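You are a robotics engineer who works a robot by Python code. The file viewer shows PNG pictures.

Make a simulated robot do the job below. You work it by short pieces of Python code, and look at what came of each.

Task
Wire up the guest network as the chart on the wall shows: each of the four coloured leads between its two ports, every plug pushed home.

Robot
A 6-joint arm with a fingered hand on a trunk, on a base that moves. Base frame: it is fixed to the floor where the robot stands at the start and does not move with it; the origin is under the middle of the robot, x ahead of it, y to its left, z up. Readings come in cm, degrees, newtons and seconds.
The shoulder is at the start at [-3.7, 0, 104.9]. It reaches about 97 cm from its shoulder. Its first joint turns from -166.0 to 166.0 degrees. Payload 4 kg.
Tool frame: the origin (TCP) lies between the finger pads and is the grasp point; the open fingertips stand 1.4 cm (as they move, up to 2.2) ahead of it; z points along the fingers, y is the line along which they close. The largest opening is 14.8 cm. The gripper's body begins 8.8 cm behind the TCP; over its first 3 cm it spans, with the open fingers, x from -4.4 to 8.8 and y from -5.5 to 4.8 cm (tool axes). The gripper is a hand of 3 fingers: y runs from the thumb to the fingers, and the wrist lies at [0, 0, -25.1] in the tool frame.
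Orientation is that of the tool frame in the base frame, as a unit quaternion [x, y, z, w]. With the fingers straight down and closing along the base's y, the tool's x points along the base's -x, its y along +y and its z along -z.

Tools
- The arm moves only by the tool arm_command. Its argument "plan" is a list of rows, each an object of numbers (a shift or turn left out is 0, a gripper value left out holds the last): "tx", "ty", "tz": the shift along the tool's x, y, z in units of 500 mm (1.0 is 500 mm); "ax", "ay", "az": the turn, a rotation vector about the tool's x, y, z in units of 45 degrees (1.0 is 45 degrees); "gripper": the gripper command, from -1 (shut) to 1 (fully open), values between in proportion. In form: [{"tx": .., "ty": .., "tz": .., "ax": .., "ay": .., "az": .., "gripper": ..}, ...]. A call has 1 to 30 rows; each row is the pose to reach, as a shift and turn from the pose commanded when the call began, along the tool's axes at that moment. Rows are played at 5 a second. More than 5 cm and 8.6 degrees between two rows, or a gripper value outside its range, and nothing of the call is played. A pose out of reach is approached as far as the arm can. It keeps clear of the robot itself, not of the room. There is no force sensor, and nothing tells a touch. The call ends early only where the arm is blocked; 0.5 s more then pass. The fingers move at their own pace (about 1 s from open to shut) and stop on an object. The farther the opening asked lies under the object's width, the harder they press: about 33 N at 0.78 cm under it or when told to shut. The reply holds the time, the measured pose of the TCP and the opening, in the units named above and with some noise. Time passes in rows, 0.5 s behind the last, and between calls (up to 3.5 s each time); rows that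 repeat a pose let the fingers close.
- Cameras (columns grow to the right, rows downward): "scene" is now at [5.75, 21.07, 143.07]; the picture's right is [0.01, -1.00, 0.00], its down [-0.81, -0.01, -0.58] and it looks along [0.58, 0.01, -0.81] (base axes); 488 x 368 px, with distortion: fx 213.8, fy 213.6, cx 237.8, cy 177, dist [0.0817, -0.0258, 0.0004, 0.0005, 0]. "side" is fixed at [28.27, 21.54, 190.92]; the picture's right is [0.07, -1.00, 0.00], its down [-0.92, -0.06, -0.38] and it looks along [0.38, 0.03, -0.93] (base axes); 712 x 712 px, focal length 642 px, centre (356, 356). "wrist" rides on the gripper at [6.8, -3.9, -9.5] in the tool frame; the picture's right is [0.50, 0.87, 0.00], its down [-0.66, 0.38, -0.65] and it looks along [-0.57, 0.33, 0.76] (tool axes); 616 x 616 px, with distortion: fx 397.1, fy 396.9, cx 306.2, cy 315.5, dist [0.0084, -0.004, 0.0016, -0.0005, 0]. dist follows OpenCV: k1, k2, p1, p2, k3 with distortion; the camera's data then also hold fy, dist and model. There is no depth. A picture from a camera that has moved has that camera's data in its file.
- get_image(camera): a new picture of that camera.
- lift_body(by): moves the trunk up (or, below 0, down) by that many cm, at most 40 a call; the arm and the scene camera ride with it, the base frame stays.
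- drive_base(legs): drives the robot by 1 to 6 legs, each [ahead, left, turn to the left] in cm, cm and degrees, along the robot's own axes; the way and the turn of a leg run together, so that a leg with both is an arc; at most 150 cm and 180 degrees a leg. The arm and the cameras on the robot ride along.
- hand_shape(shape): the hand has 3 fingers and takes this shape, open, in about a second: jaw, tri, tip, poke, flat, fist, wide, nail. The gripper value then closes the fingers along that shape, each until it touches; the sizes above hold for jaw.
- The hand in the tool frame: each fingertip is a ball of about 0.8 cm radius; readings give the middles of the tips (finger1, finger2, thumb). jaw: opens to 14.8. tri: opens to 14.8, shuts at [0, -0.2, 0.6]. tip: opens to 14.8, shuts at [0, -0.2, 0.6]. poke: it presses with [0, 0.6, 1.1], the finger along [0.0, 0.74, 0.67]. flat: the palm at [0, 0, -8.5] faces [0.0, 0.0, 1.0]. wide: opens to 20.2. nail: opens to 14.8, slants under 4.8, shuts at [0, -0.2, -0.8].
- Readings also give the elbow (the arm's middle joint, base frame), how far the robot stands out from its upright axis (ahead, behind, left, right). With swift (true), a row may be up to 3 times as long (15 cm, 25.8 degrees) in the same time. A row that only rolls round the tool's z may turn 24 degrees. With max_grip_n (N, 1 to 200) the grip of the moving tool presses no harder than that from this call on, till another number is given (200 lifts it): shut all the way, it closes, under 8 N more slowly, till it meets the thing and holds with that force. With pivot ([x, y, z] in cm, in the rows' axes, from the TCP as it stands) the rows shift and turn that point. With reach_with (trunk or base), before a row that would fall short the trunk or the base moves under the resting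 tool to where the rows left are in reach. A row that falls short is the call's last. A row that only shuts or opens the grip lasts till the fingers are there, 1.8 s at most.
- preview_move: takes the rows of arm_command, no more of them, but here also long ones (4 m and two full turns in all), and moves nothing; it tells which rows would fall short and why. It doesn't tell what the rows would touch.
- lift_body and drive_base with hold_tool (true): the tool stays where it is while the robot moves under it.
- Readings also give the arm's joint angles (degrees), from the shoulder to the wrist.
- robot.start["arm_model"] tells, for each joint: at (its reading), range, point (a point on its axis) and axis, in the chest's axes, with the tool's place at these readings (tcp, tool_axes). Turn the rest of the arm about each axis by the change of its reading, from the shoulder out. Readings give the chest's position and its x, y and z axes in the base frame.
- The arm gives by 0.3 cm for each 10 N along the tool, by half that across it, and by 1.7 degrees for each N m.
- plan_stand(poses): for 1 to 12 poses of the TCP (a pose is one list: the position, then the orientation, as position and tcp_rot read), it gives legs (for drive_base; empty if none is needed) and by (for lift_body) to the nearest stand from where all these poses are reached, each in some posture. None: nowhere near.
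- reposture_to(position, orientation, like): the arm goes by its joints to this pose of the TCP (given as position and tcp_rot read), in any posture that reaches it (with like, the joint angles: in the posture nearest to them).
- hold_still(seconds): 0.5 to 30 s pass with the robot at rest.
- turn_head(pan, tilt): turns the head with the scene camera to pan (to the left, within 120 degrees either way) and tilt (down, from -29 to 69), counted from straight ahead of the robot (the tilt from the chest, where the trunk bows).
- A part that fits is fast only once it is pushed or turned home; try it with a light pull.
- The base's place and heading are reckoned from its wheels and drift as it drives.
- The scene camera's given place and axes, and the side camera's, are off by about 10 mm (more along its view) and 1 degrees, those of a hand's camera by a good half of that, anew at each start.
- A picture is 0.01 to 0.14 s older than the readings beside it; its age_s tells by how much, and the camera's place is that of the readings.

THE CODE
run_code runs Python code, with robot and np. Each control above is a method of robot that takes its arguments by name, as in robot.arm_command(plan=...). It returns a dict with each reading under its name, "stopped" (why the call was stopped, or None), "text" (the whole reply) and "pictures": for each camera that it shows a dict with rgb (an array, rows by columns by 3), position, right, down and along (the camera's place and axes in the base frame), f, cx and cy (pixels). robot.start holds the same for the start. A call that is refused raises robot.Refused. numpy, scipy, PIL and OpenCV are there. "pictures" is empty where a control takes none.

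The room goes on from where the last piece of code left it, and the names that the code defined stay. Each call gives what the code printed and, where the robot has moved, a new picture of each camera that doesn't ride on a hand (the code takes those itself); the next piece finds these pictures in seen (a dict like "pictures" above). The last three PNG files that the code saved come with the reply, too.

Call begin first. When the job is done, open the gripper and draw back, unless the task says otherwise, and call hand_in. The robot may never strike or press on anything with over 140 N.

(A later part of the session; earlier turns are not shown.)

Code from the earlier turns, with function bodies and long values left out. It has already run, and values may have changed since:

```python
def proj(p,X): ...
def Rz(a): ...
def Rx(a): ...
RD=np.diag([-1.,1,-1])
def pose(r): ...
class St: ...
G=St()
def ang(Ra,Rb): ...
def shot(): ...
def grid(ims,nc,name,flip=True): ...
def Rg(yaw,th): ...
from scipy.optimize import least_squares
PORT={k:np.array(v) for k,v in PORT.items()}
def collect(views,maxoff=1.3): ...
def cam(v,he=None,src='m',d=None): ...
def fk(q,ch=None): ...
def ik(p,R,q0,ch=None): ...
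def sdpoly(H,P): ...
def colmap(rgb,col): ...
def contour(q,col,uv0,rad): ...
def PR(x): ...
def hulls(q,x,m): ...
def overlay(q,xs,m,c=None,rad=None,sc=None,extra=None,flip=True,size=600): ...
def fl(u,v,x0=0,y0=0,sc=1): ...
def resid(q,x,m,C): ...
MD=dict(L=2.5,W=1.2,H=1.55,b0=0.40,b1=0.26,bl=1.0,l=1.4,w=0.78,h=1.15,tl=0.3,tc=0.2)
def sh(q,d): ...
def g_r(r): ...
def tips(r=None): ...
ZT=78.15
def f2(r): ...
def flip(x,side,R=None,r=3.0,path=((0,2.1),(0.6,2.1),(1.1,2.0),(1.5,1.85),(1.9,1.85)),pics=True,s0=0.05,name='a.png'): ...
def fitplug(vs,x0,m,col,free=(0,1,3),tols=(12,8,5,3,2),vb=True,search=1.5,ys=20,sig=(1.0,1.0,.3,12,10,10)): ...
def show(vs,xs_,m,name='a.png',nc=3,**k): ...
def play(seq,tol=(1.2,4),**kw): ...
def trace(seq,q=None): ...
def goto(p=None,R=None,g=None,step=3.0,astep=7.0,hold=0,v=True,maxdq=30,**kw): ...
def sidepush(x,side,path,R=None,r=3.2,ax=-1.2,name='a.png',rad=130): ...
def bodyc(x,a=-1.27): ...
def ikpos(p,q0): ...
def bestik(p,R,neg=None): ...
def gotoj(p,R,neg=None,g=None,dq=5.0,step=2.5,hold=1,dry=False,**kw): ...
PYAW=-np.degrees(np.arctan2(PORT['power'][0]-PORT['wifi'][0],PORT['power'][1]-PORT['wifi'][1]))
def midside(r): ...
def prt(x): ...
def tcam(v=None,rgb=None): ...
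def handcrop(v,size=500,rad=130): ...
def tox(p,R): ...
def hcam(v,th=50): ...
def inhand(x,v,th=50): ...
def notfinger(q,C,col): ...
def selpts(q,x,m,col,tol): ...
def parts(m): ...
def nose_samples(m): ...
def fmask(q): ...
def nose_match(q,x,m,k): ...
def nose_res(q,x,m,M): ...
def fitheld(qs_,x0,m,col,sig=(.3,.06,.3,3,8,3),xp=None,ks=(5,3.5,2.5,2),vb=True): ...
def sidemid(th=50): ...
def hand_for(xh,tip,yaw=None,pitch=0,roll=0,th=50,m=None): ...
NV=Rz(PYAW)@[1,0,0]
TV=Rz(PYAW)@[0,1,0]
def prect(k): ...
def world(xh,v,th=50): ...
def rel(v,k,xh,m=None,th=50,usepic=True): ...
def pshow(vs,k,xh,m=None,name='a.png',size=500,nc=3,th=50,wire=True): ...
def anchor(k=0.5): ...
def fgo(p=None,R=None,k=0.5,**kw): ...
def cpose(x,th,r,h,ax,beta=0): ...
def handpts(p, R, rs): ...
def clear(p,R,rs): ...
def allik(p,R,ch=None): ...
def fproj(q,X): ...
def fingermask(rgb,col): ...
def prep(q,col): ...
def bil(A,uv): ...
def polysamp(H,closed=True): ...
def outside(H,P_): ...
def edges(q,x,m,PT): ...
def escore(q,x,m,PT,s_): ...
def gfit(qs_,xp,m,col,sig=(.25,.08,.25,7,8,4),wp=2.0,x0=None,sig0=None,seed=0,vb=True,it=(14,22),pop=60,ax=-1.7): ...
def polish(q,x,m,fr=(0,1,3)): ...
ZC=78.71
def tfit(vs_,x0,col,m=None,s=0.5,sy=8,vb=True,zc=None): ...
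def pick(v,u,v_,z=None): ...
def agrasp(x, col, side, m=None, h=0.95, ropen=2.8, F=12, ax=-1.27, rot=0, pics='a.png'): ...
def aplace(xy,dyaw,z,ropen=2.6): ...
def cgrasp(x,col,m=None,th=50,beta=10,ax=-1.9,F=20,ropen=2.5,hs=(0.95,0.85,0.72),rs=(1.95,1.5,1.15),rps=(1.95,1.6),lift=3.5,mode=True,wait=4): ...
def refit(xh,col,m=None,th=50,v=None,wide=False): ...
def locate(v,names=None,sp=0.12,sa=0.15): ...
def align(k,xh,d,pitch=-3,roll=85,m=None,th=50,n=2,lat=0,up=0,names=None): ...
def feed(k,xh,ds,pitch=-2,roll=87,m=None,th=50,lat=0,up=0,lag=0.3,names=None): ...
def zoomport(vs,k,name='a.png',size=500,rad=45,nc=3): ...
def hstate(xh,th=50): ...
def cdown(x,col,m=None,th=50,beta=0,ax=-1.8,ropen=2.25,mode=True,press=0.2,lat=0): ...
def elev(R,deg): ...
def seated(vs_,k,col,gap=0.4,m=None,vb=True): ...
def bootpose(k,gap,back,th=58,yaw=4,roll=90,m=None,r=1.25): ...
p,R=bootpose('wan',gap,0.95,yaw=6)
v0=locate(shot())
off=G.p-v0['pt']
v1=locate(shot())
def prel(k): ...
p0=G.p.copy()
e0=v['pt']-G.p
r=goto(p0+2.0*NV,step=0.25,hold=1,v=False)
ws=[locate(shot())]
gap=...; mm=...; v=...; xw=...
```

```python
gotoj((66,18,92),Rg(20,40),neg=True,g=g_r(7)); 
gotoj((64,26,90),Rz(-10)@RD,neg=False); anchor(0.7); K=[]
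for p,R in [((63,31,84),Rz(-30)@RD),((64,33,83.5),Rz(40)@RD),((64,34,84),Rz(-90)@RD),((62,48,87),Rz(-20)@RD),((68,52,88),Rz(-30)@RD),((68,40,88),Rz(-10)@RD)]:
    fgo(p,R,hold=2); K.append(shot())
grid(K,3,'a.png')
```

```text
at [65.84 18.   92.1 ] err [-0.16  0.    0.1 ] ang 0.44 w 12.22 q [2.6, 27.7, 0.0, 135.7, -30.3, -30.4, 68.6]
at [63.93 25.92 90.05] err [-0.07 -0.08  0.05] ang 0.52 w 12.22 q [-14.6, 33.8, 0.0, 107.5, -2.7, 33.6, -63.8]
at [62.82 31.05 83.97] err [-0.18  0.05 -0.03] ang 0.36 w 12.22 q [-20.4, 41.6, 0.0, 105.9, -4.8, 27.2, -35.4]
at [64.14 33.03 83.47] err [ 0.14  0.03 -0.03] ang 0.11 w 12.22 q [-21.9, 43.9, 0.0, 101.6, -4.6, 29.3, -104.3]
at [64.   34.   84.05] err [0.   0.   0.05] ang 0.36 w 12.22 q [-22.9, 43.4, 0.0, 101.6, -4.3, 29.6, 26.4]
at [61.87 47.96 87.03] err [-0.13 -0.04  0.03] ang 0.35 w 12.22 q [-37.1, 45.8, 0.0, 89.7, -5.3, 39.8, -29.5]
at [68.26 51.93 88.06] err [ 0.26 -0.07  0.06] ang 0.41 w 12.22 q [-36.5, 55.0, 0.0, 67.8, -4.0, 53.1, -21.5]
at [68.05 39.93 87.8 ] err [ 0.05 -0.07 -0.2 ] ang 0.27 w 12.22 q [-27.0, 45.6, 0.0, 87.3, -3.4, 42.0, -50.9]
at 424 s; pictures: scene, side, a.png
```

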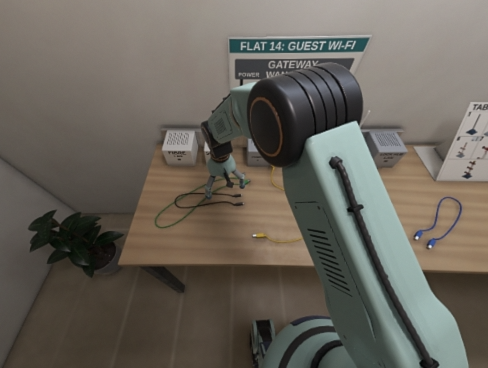

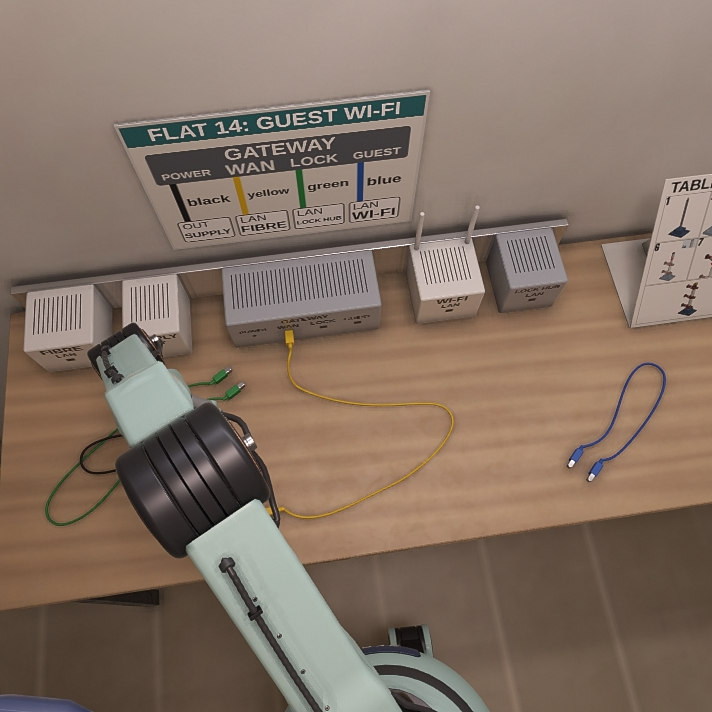

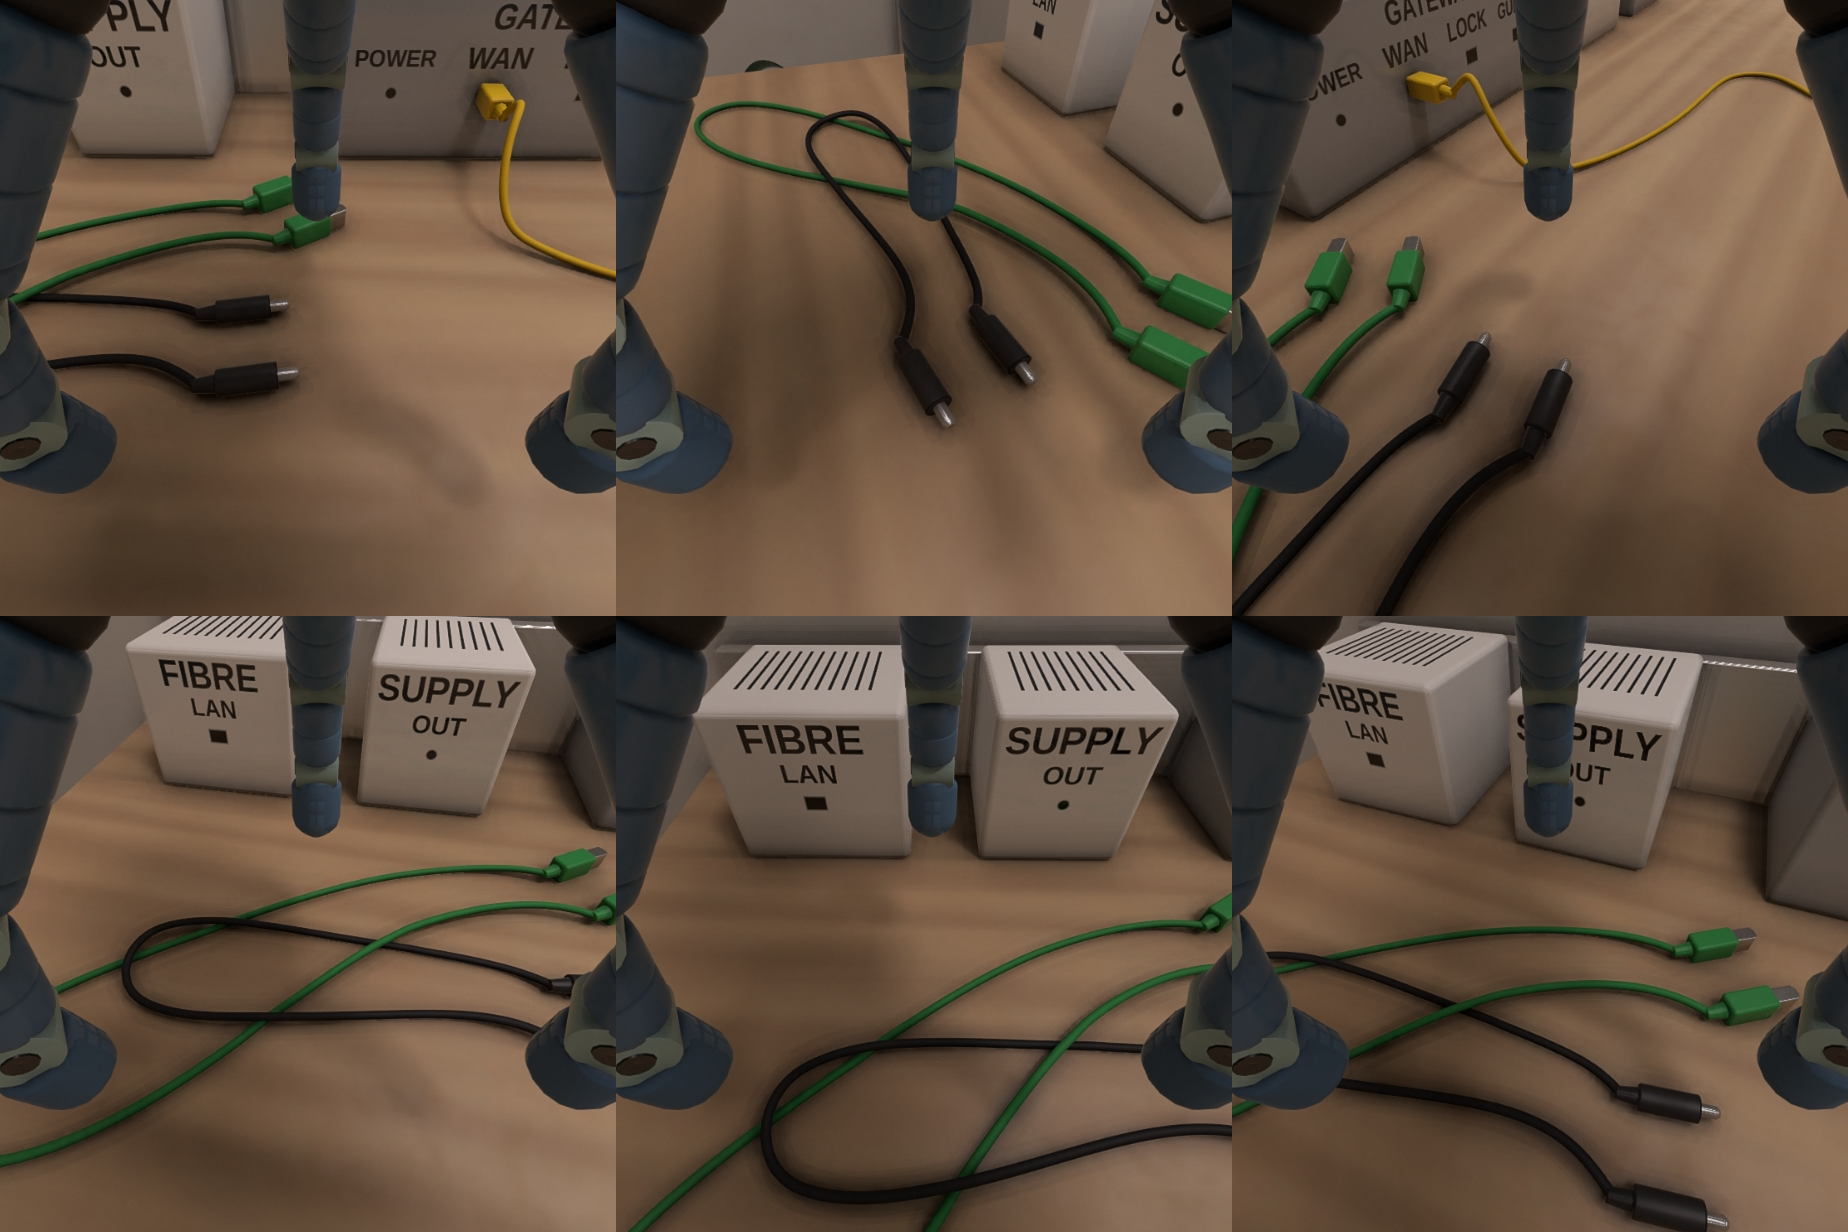

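```python
def BAp(views,obs,free,sp=0.1,sa=0.15):
    vi=sorted({i for i,_,_ in obs})
    def res(x):
        P=dict(PORT);P.update(zip(free,x[:3*len(free)].reshape(-1,3)));D=x[3*len(free):].reshape(-1,6)
        cs={i:cam(views[i],d=D[j]) for j,i in enumerate(vi)}
        return np.concatenate([(proj(cs[i],P[k])[0]-uv)/0.25 for i,k,uv in obs]+[(D[:,:3]/sp).ravel(),(D[:,3:]/sa).ravel()]+[[(P[k][2]-PORT['wan'][2])/0.05,(P[k]-PORT['wan'])@NV/0.1] for k in free])
    o=least_squares(res,np.r_[np.ravel([PORT[k] for k in free]),np.zeros(6*len(vi))],loss='soft_l1',f_scale=2)
    P=dict(zip(free,o.x[:3*len(free)].reshape(-1,3))); print({k:(v,Rz(PYAW).T@(v-PORT['wan'])) for k,v in P.items()},'cost',o.cost); return P
obs=collect(K,0.8); print([(i,k) for i,k,_ in obs]); PORT.update(BAp(K,obs,['supply','fibre']))
MK=dict(round=True,L=2.4,W=1.15,H=1.15,b0=0.39,b1=0.28,bl=1.0,l=0.95,w=0.55,h=0.55,tl=0.2,tc=0.17); ZCK=ZC-0.726+0.575
ks=[]
for (a,b) in(((277,375),(215,381)),((270,306),(217,311))):
    a=pick(K[0],*a,z=ZCK);b=pick(K[0],*b,z=ZCK); x=np.r_[a,np.degrees(np.arctan2(*(a-b)[[1,0]])),0,0]; print(x,np.linalg.norm(a-b))
    ks.append(tfit(K[:3],x,'k',MK,s=0.2))
qq3=[prep(cam(v),'k') for v in K[:3] for j in range(2)]; xx3=[ks[j].copy() for v in K[:3] for j in range(2)]
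for it in range(5):
    xx3=[polish(q,x_,MK) for q,x_ in zip(qq3,xx3)]
    for k in['L','W','b0','b1','bl','w','l','tl','tc']:
        ds=np.arange(-0.09,0.091,0.015); sc=[]
        for d in ds:
            m=dict(MK);m[k]+=d;PT=parts(m); sc.append(sum(escore(q,x_,m,PT,0.8) for q,x_ in zip(qq3,xx3)))
        MK[k]=round(float(MK[k]+ds[np.argmax(sc)]),3)
print(MK,max(sc)); print(np.array(xx3))
grid([overlay(q,x_,MK,size=500) for q,x_ in zip(qq3,xx3)],3,'a.png',False)
```

```text
[(0, 'power'), (0, 'supply'), (1, 'supply'), (1, 'fibre'), (2, 'lock'), (2, 'power'), (3, 'supply'), (3, 'fibre'), (4, 'supply'), (4, 'fibre'), (5, 'fibre')]
{'supply': (array([83.31, 43.26, 82.8 ]), array([ 0.02, 23.86, -0.01])), 'fibre': (array([83.63, 59.31, 82.81]), array([ 0.03, 39.91,  0.01]))} cost 5.65701083126355
[ 64.41  32.65  78.56 -83.94   0.     0.  ] 2.6090918010330784
gfit [ 64.35  32.69  78.56 -81.55   0.     0.  ] tip [64.49 31.75 78.56] score 124.6
[ 68.3   33.18  78.56 -83.15   0.     0.  ] 2.5705962582445614
gfit [ 68.2   33.24  78.56 -82.02   0.     0.  ] tip [68.34 32.3  78.56] score 123.8
{'round': True, 'L': 2.535, 'W': 1.135, 'H': 1.15, 'b0': 0.36, 'b1': 0.265, 'bl': 1.03, 'l': 0.95, 'w': 0.55, 'h': 0.55, 'tl': 0.215, 'tc': 0.155} 1009.8717607795099
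[[ 64.45  32.65  78.56 -81.4    0.     0.  ]
 [ 68.31  33.2   78.56 -82.11   0.     0.  ]
 [ 64.34  32.64  78.56 -81.75   0.     0.  ]
 [ 68.2   33.19  78.56 -81.96   0.     0.  ]
 [ 64.34  32.73  78.56 -81.75   0.     0.  ]
 [ 68.21  33.27  78.56 -82.06   0.     0.  ]]
at 424 s; pictures: a.png
```

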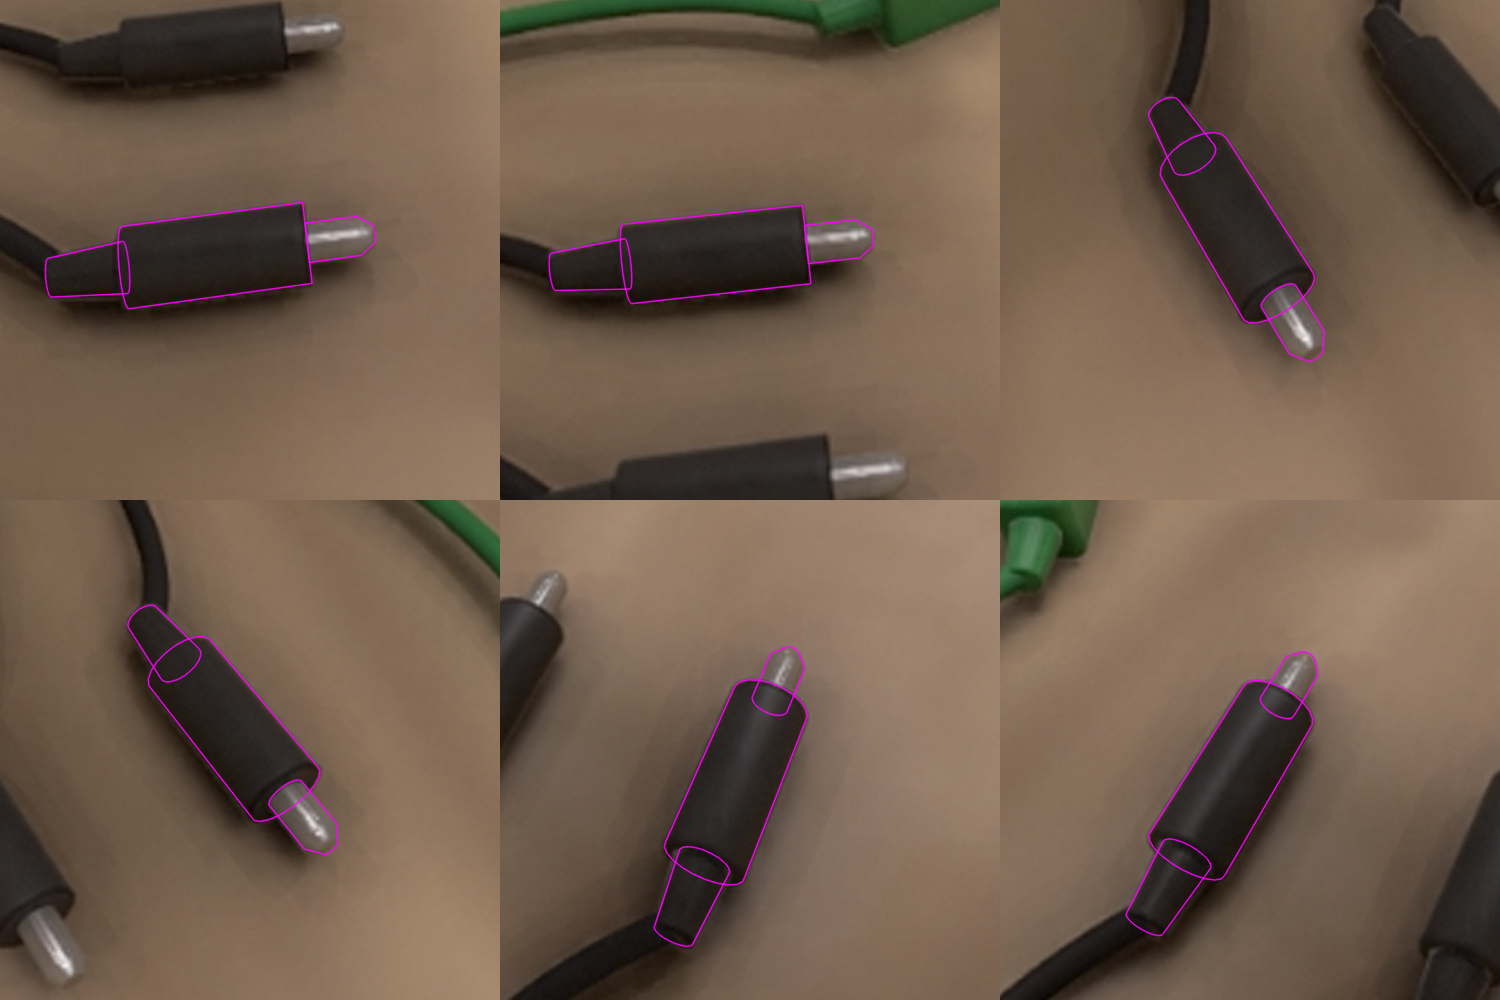

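```python
fgo((63,32,86),Rz(20)@RD,g=g_r(3.2))
o1=sidepush(ks[0],-1,((-1.95,1.0),(-0.4,0.95),(1.3,0.95)),ax=-1.4)
x=ks[0].copy(); x[:3]+=Rz(x[3])@[0,-2.65,0]; k0=tfit([o1[-1]],x,'k',MK,s=0.7,sy=12)
grid([overlay(cam(o1[-1]),k0,MK)],1,'b.png',False)
```

```text
at [62.83 32.06 85.99] err [-0.17  0.06 -0.01] ang 0.35 w 5.13 q [-21.4, 39.4, 0.0, 105.8, -4.4, 29.3, -85.1]
tip err [-0.11 -0.01  0.2 ]
-1.95 1.0 -> -1.88 1.27
-0.4 0.95 -> -0.33 1.19
1.3 0.95 -> 1.35 1.11
gfit [ 61.74  32.6   78.56 -91.12   0.     0.  ] tip [61.72 31.65 78.56] score 172.0
at 434 s; pictures: scene, side, a.png, b.png
```

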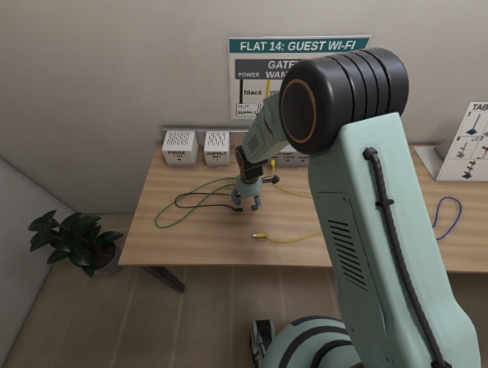

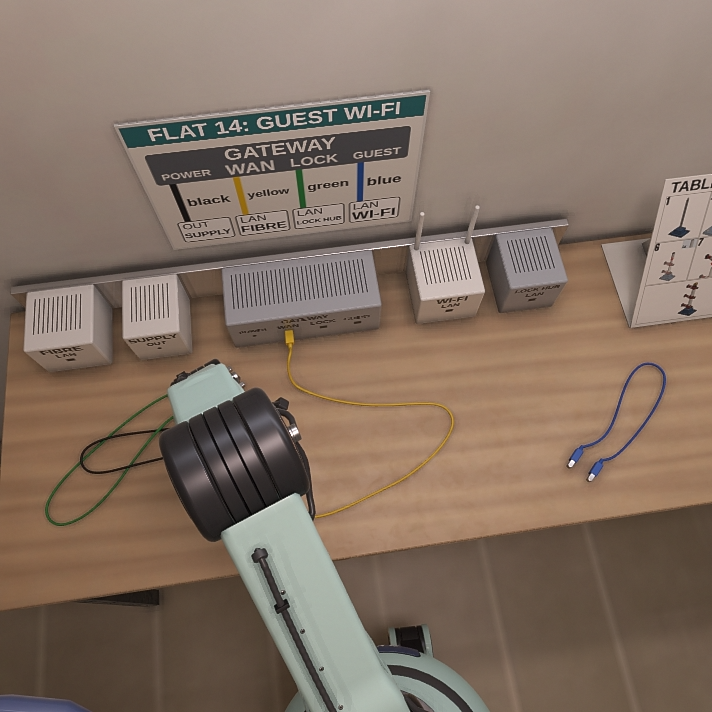

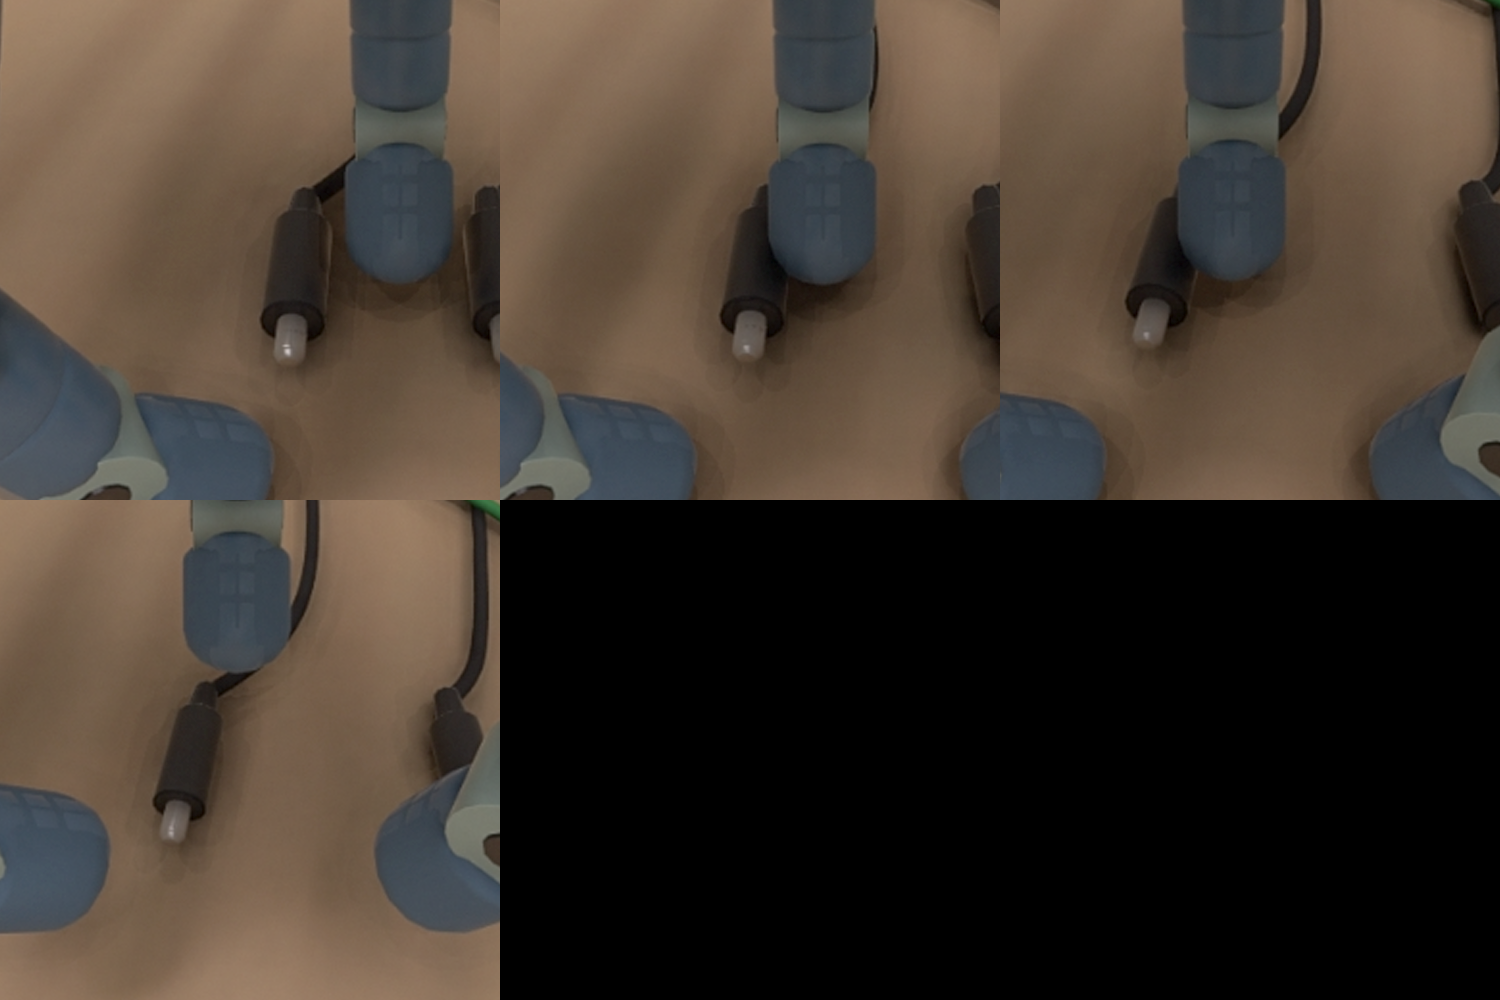

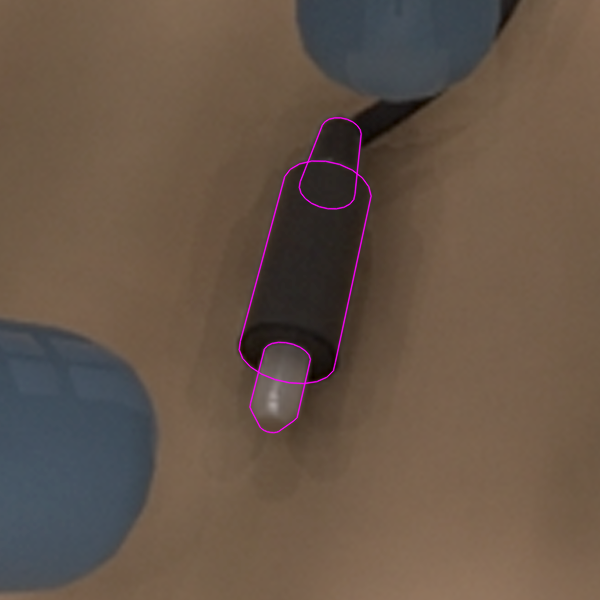

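```python
def pathclear(seq,r=None):
    r=r or max(0.8+(G.g+1)/4*14.8,1.0); lo=99;fr=-99
    for p,R,g in seq:
        rr_=max(r,0.8+(g+1)/4*14.8) if g is not None else r
        H=handpts(p,R,[rr_]*3); lo=min(lo,(H[:,2]-H[:,3]).min()-ZT); low=H[:,2]-H[:,3]<90
        if low.any(): fr=max(fr,(H[low,:3]@NV+H[low,3]).max()-PORT['wan']@NV)
    return lo,fr
def gotoj(p,R,neg=None,g=None,dq=5.0,step=2.5,hold=1,dry=False,**kw):
    p=np.array(p,float); q1=bestik(p,R,neg); q0=ik(G.p,G.R,G.last['joint angles'])[0]
    if abs(q0-G.last['joint angles']).max()>4: q0=np.array(G.last['joint angles'],float)
    n=int(max(2,np.ceil(abs(q1-q0)[4:].max()/dq),np.ceil(np.linalg.norm(p-G.p)/step)))
    while True:
        seq=[]
        for k in range(1,n+1):
            pk=G.p+(p-G.p)*k/n; q=ikpos(pk,q0+(q1-q0)*k/n); seq.append((pk,fk(q)[1],g))
        seq[-1]=(p,R,g); Rs=[G.R]+[c[1] for c in seq]
        if max(ang(a,b) for a,b in zip(Rs,Rs[1:]))<7.5: break
        n+=2
    tl=[np.degrees(np.arccos(-c[1][2,2])) for c in seq]; lo,fr=pathclear(seq)
    if dry or lo<1.6 or fr>-0.5:
        print('q0',q0,'q1',q1,'low %.1f front %.1f'%(lo,fr),'tilt',np.round(tl),'dir',np.round([np.degrees(np.arctan2(c[1][1,2],c[1][0,2])) for c in seq]))
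        if dry: return
        raise RuntimeError('path too close')
    r=play(seq+[seq[-1]]*hold,**kw); pm,Rm=pose(r)
    print('at',pm,'err',pm-p,'ang %.2f'%ang(R,Rm),'w',r['grip_width'],'q',r['joint angles']); return r
def cshut(x,vs,col,m=None,th=50,F=6,down=0.15,lift=3.5,away=(0,0,0),name='a.png'):
    m=m or MD
    r=goto(G.p-[0,0,down],g=g_r(1.0),hold=4,max_grip_n=F,v=False); print('shut',r['grip_width'],pose(r)[0]-G.p,((tips()-x[:3])@PR(x)).ravel()); vs=vs+[shot()]
    x0=inhand(x,vs[-1],th); x0[0]+=0.15; x0[4]=-6; x0[3]*=0.6
    goto(G.p+[0,0,1.2],step=0.3,v=False); goto(G.p+[0,0,lift-1.2]+away,step=1,v=False); v=shot(); vs.append(v)
    sg=np.array([.25,.08,.25,5,8,0 if m.get('round') else 4]); 
    if m.get('round'): x0[5]=0
    xh=gfit([hcam(v,th)],x0,m,col,sig=sg); print(G.last['grip_width'],hstate(xh,th))
    grid([handcrop(v) for v in vs]+[overlay(hcam(v,th),xh,m,size=500,rad=85)],3,name,False)
    return xh
fgo((62,33,87),Rg(80,0)); fgo((62,34,87),Rg(-20,0))
x,vs=cdown(k0,'k',MK,beta=0,ax=-1.75,ropen=2.15,press=0.25)
xh=cshut(x,vs,'k',MK,down=0.25)
```

```text
at [61.9  33.05 87.13] err [-0.1   0.05  0.13] ang 0.44 w 4.93 q [-23.1, 37.8, 0.0, 106.7, -4.8, 30.5, 7.2]
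at [62.16 34.05 86.95] err [ 0.16  0.05 -0.05] ang 0.05 w 4.93 q [-23.9, 38.4, 0.0, 105.7, -4.5, 30.8, 107.4]
at [61.85 36.24 85.39] err [0.04 0.05 0.11] ang 0.48 w 2.65 q [-41.8, 64.1, 0.0, 71.6, 142.5, -82.5, 33.2]
gfit [ 61.62  32.59  78.56 -90.78   0.     0.  ] tip [61.61 31.64 78.56] score 250.5
down [-0.02 -0.05  0.23] [ 0.18 -0.11  2.84 -1.82 -1.93  0.39 -1.86  1.84  0.42]
shut 1.25 [ 0.06 -0.09 -0.03] [-1.09  0.01  1.47 -1.59 -1.17  0.32 -1.58  0.99  0.27]
gfit [ 1.62 -0.07 -0.96 -1.17 -1.27  0.  ] tip [ 2.57 -0.09 -0.98] score 154.4
1.13 [-0.86  0.05  1.33 -1.58 -1.16  0.09 -1.63  1.03  0.08]
at 455 s; pictures: scene, side, a.png
```

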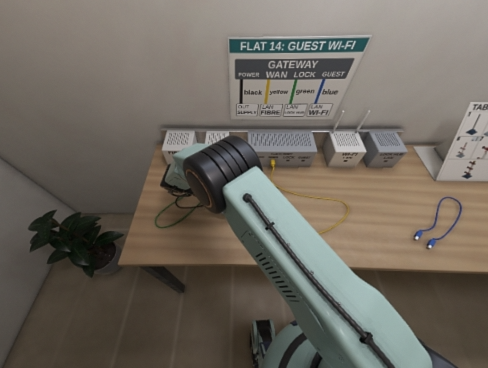

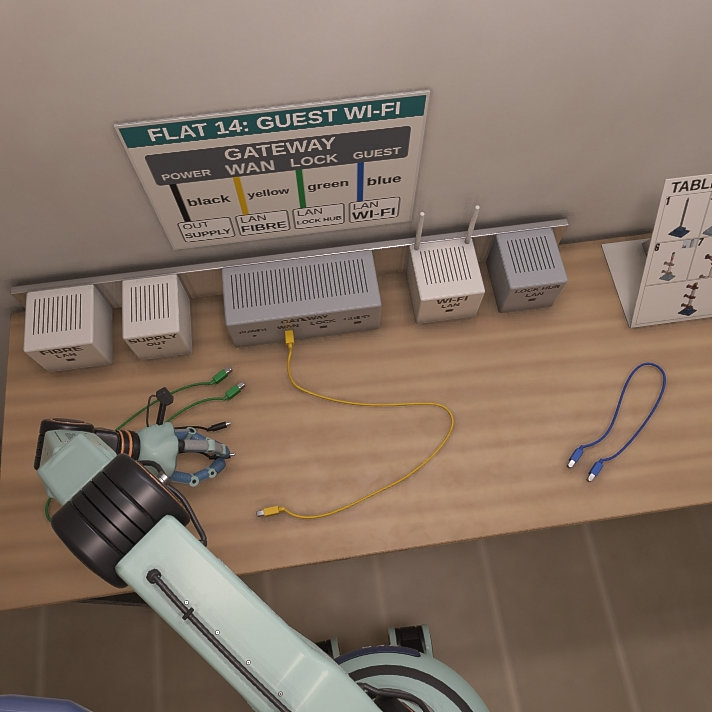

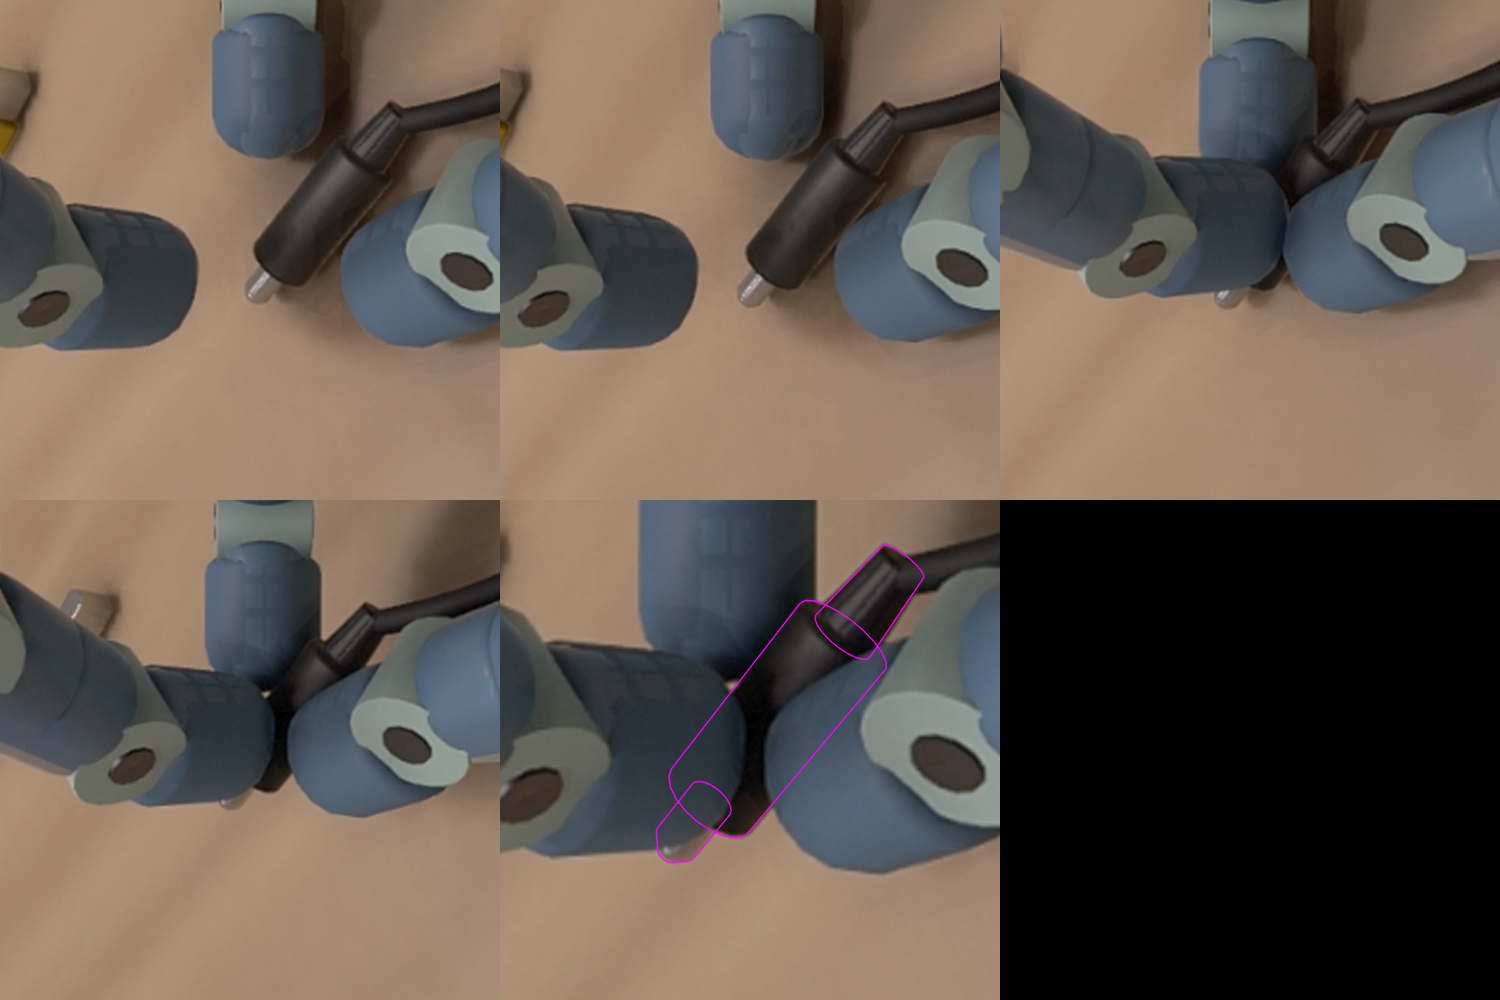

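```python
goto(G.p-[0,0,3.2],step=0.5,v=False); goto(G.p+[0,0,0.2],g=g_r(2.15),hold=2,v=False); goto(G.p+[0,0,0.3],v=False); v=shot()
k0=tfit([v],x,'k',MK,s=0.5)
x,vs=cdown(k0,'k',MK,beta=0,ax=-2.2,ropen=2.15,press=0.25)
xh=cshut(x,vs,'k',MK,down=0.2)
```

```text
gfit [ 61.37  32.5   78.56 -91.4    0.     0.  ] tip [61.35 31.55 78.56] score 245.2
gfit [ 61.5   32.56  78.56 -91.24   0.     0.  ] tip [61.48 31.61 78.56] score 267.0
down [ 0.01 -0.08  0.26] [-0.17  0.06  2.92 -2.24 -1.86  0.38 -2.29  1.71  0.54]
shut 0.99 [ 0.1  -0.07 -0.04] [-1.52 -0.04  1.48 -1.87 -1.26  0.39 -2.05  0.99  0.44]
gfit [ 2.03 -0.07 -1.   -2.86 -2.62  0.  ] tip [ 2.98 -0.12 -1.04] score 150.0
1.11 [-1.24  0.    1.42 -1.95 -1.19 -0.08 -1.92  1.    0.06]
at 465 s; pictures: scene, side, a.png
```

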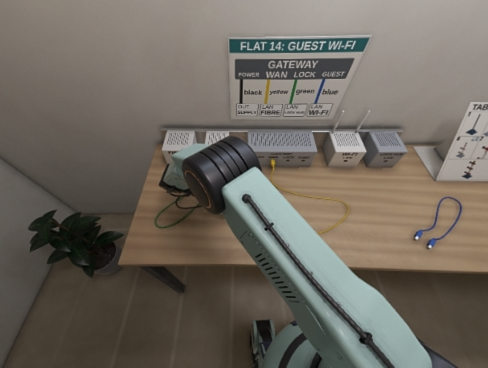

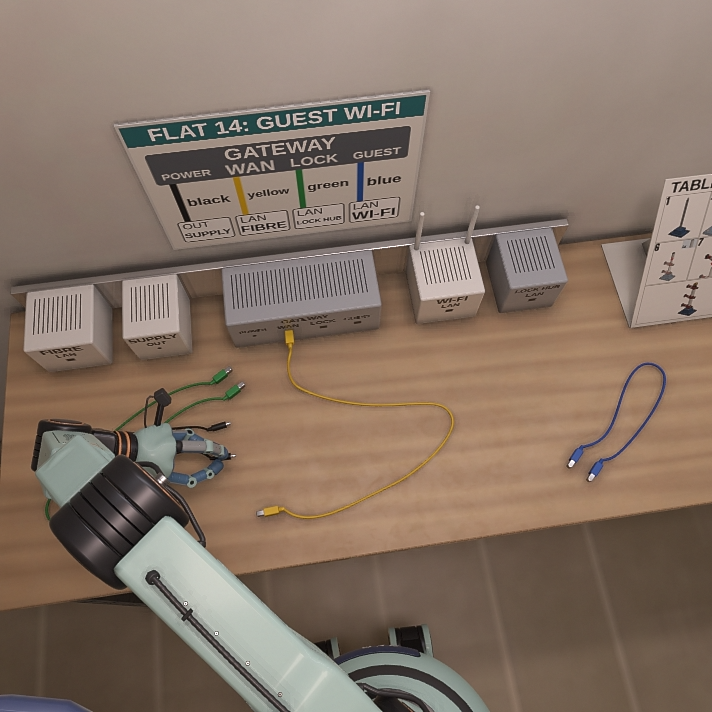

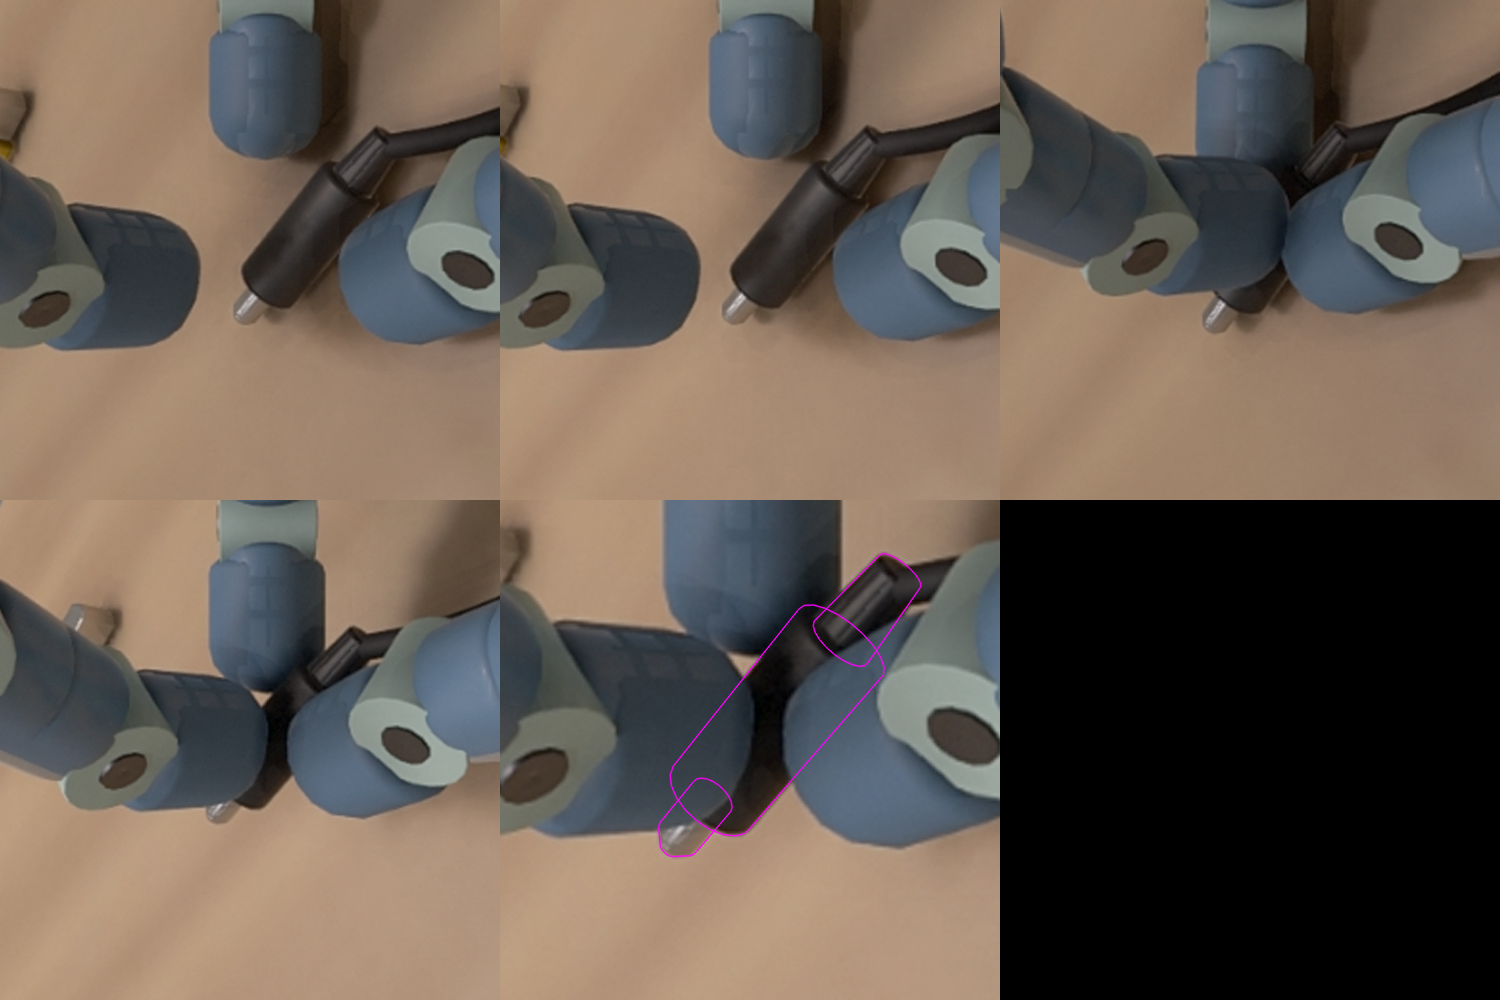

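```python
def refit(xh,col,m=None,th=50,v=None,wide=False):
    m=m or MD; v=v or shot(); k=np.array([1,1,1,1,1,0 if m.get('round') else 1])
    return gfit([hcam(v,th)],xh,m,col,sig=k*(.25,.1,.25,5,8,4),sig0=k*((.15,.06,.15,3,6,3) if wide else(.08,.04,.08,1.5,3,1.5)),it=(10,18) if wide else (4,16)),v
fgo((63,37,90),Rg(-75,50),step=1.5,astep=4)
fgo((70,43,90),Rg(-30,50),step=1.5,astep=4)
p,R=hand_for(xh,PORT['supply']-5*NV+[0,0,1.5],m=MK); fgo(p,R,step=1.5,astep=4,hold=2)
xa,va=refit(xh,'k',MK,wide=True); print(hstate(xa))
v=align('supply',xa,-2.0,pitch=0,roll=0,m=MK,n=1); xb,_=refit(xa,'k',MK,v=v)
pshow([locate(va),v],'supply',xb,MK,size=700,nc=2); grid([va],1,'b.png')
```

```text
at [63.1  36.99 90.  ] err [ 0.1  -0.01  0.  ] ang 0.42 w 1.01 q [-44.8, 55.4, 0.0, 82.6, 133.0, -76.1, 28.0]
at [69.92 42.96 89.93] err [-0.08 -0.04 -0.07] ang 0.21 w 1.08 q [-46.2, 50.1, 0.0, 96.2, 99.0, -52.8, 21.5]
at [75.24 43.3  85.27] err [-0.05 -0.09  0.07] ang 0.25 w 1.03 q [-36.0, 52.9, 0.0, 104.2, 47.1, -40.6, 40.2]
gfit [ 2.12 -0.06 -1.02 -1.81  0.05  0.  ] tip [ 3.07 -0.09 -1.02] score 122.0
[-1.26  0.    1.5  -2.05 -1.26  0.08 -2.18  1.03  0.24]
rel [-1.76  0.15 -0.02] [0.25 0.35 0.  ] ['supply'] [0.15 0.03 0.11] meas-cmd [ 0.09  0.1  -0.15]
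gfit [ 2.12 -0.05 -1.04 -1.53 -0.24  0.  ] tip [ 3.07 -0.07 -1.04] score 108.6
at 473 s; pictures: scene, side, a.png, b.png
```

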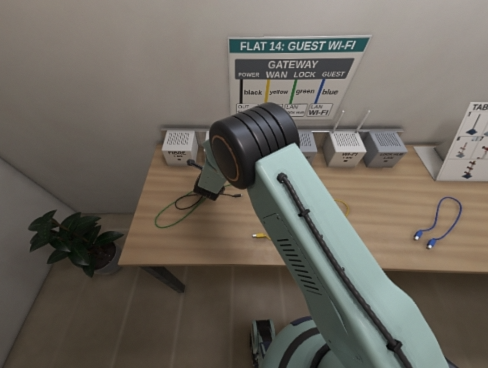

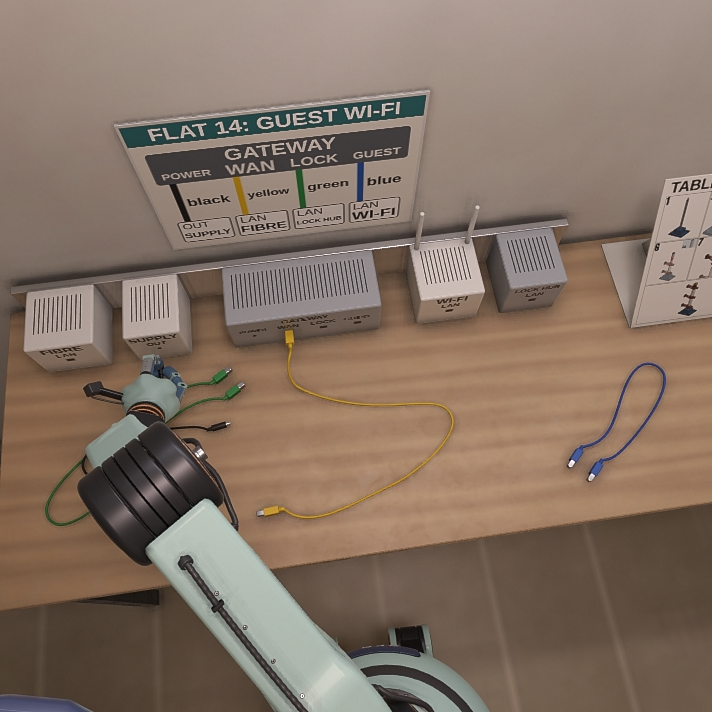

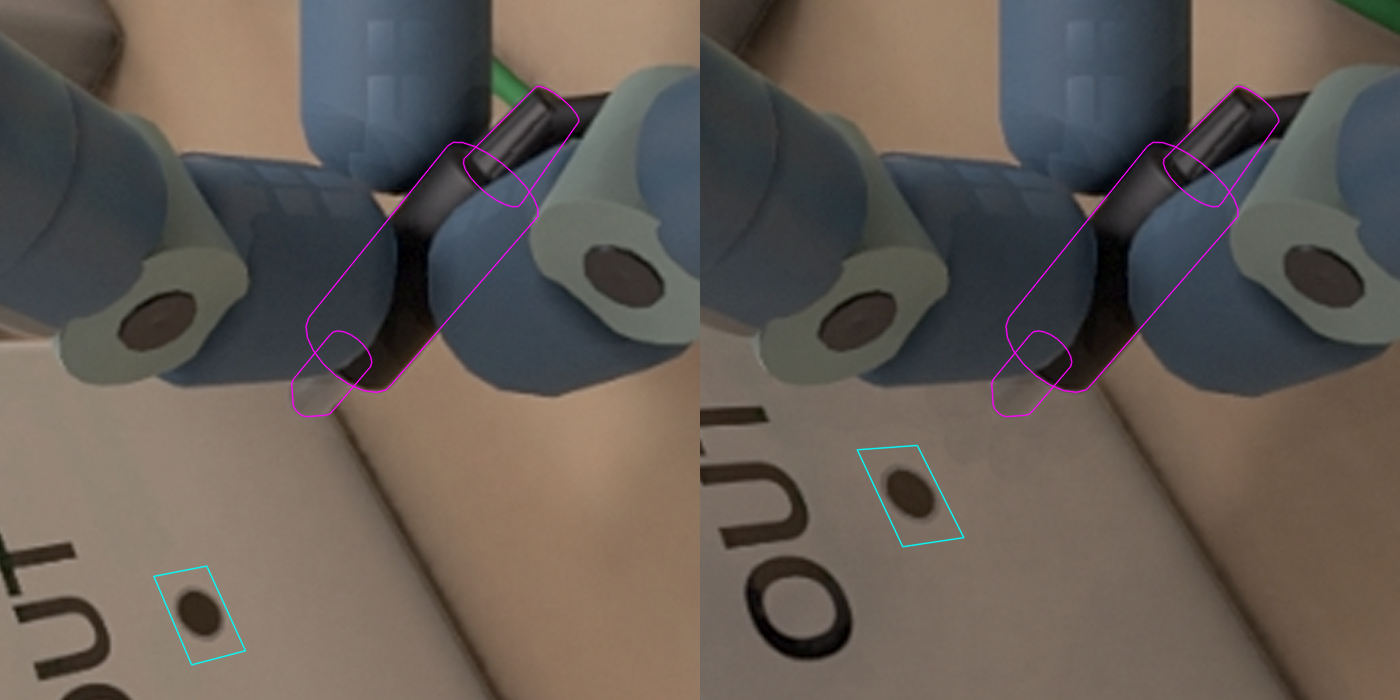

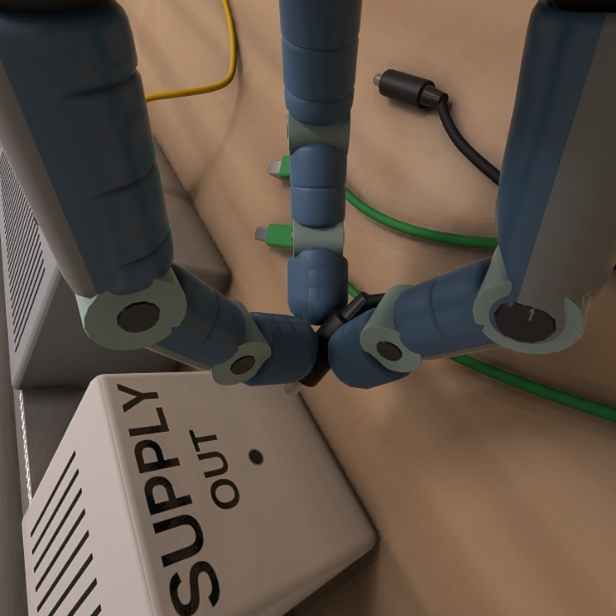

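```python
xh=(xa+xb)/2
v=align('supply',xh,-1.3,pitch=0,roll=0,m=MK,n=1); v=align('supply',xh,-0.9,pitch=0,roll=0,m=MK,n=2)
vs=feed('supply',xh,(-0.4,-0.1,0.1,0.3,0.5),pitch=0,roll=0,m=MK,lag=0.25)
zoomport([v]+vs,'supply',rad=40)
```

```text
rel [-1.36  0.01  0.04] [-0.02 -0.19  0.02] ['supply'] [ 0.15 -0.    0.14] meas-cmd [-0.2   0.01 -0.08]
rel [-0.77 -0.02 -0.15] [-0.07 -0.31  0.07] ['supply'] [0.11 0.05 0.06] meas-cmd [ 0.03 -0.07 -0.19]
rel [-0.94  0.01  0.12] [-0.1   0.31  0.11] ['supply'] [0.13 0.09 0.05] meas-cmd [-0.18 -0.07  0.05]
-0.4 [-0.55  0.06 -0.04] [-0.06  0.25  0.  ] [] w 1.1
-0.1 [-0.33  0.14  0.01] [-0.05  0.29  0.03] [] w 1.1
0.1 [ 0.01  0.05 -0.07] [-0.08  0.28  0.14] [] w 1.01
0.3 [ 0.17 -0.06 -0.01] [-0.17  0.29  0.2 ] [] w 0.99
0.5 [ 0.41  0.09 -0.14] [-0.08  0.26  0.13] [] w 0.99
at 479 s; pictures: scene, side, a.png
```

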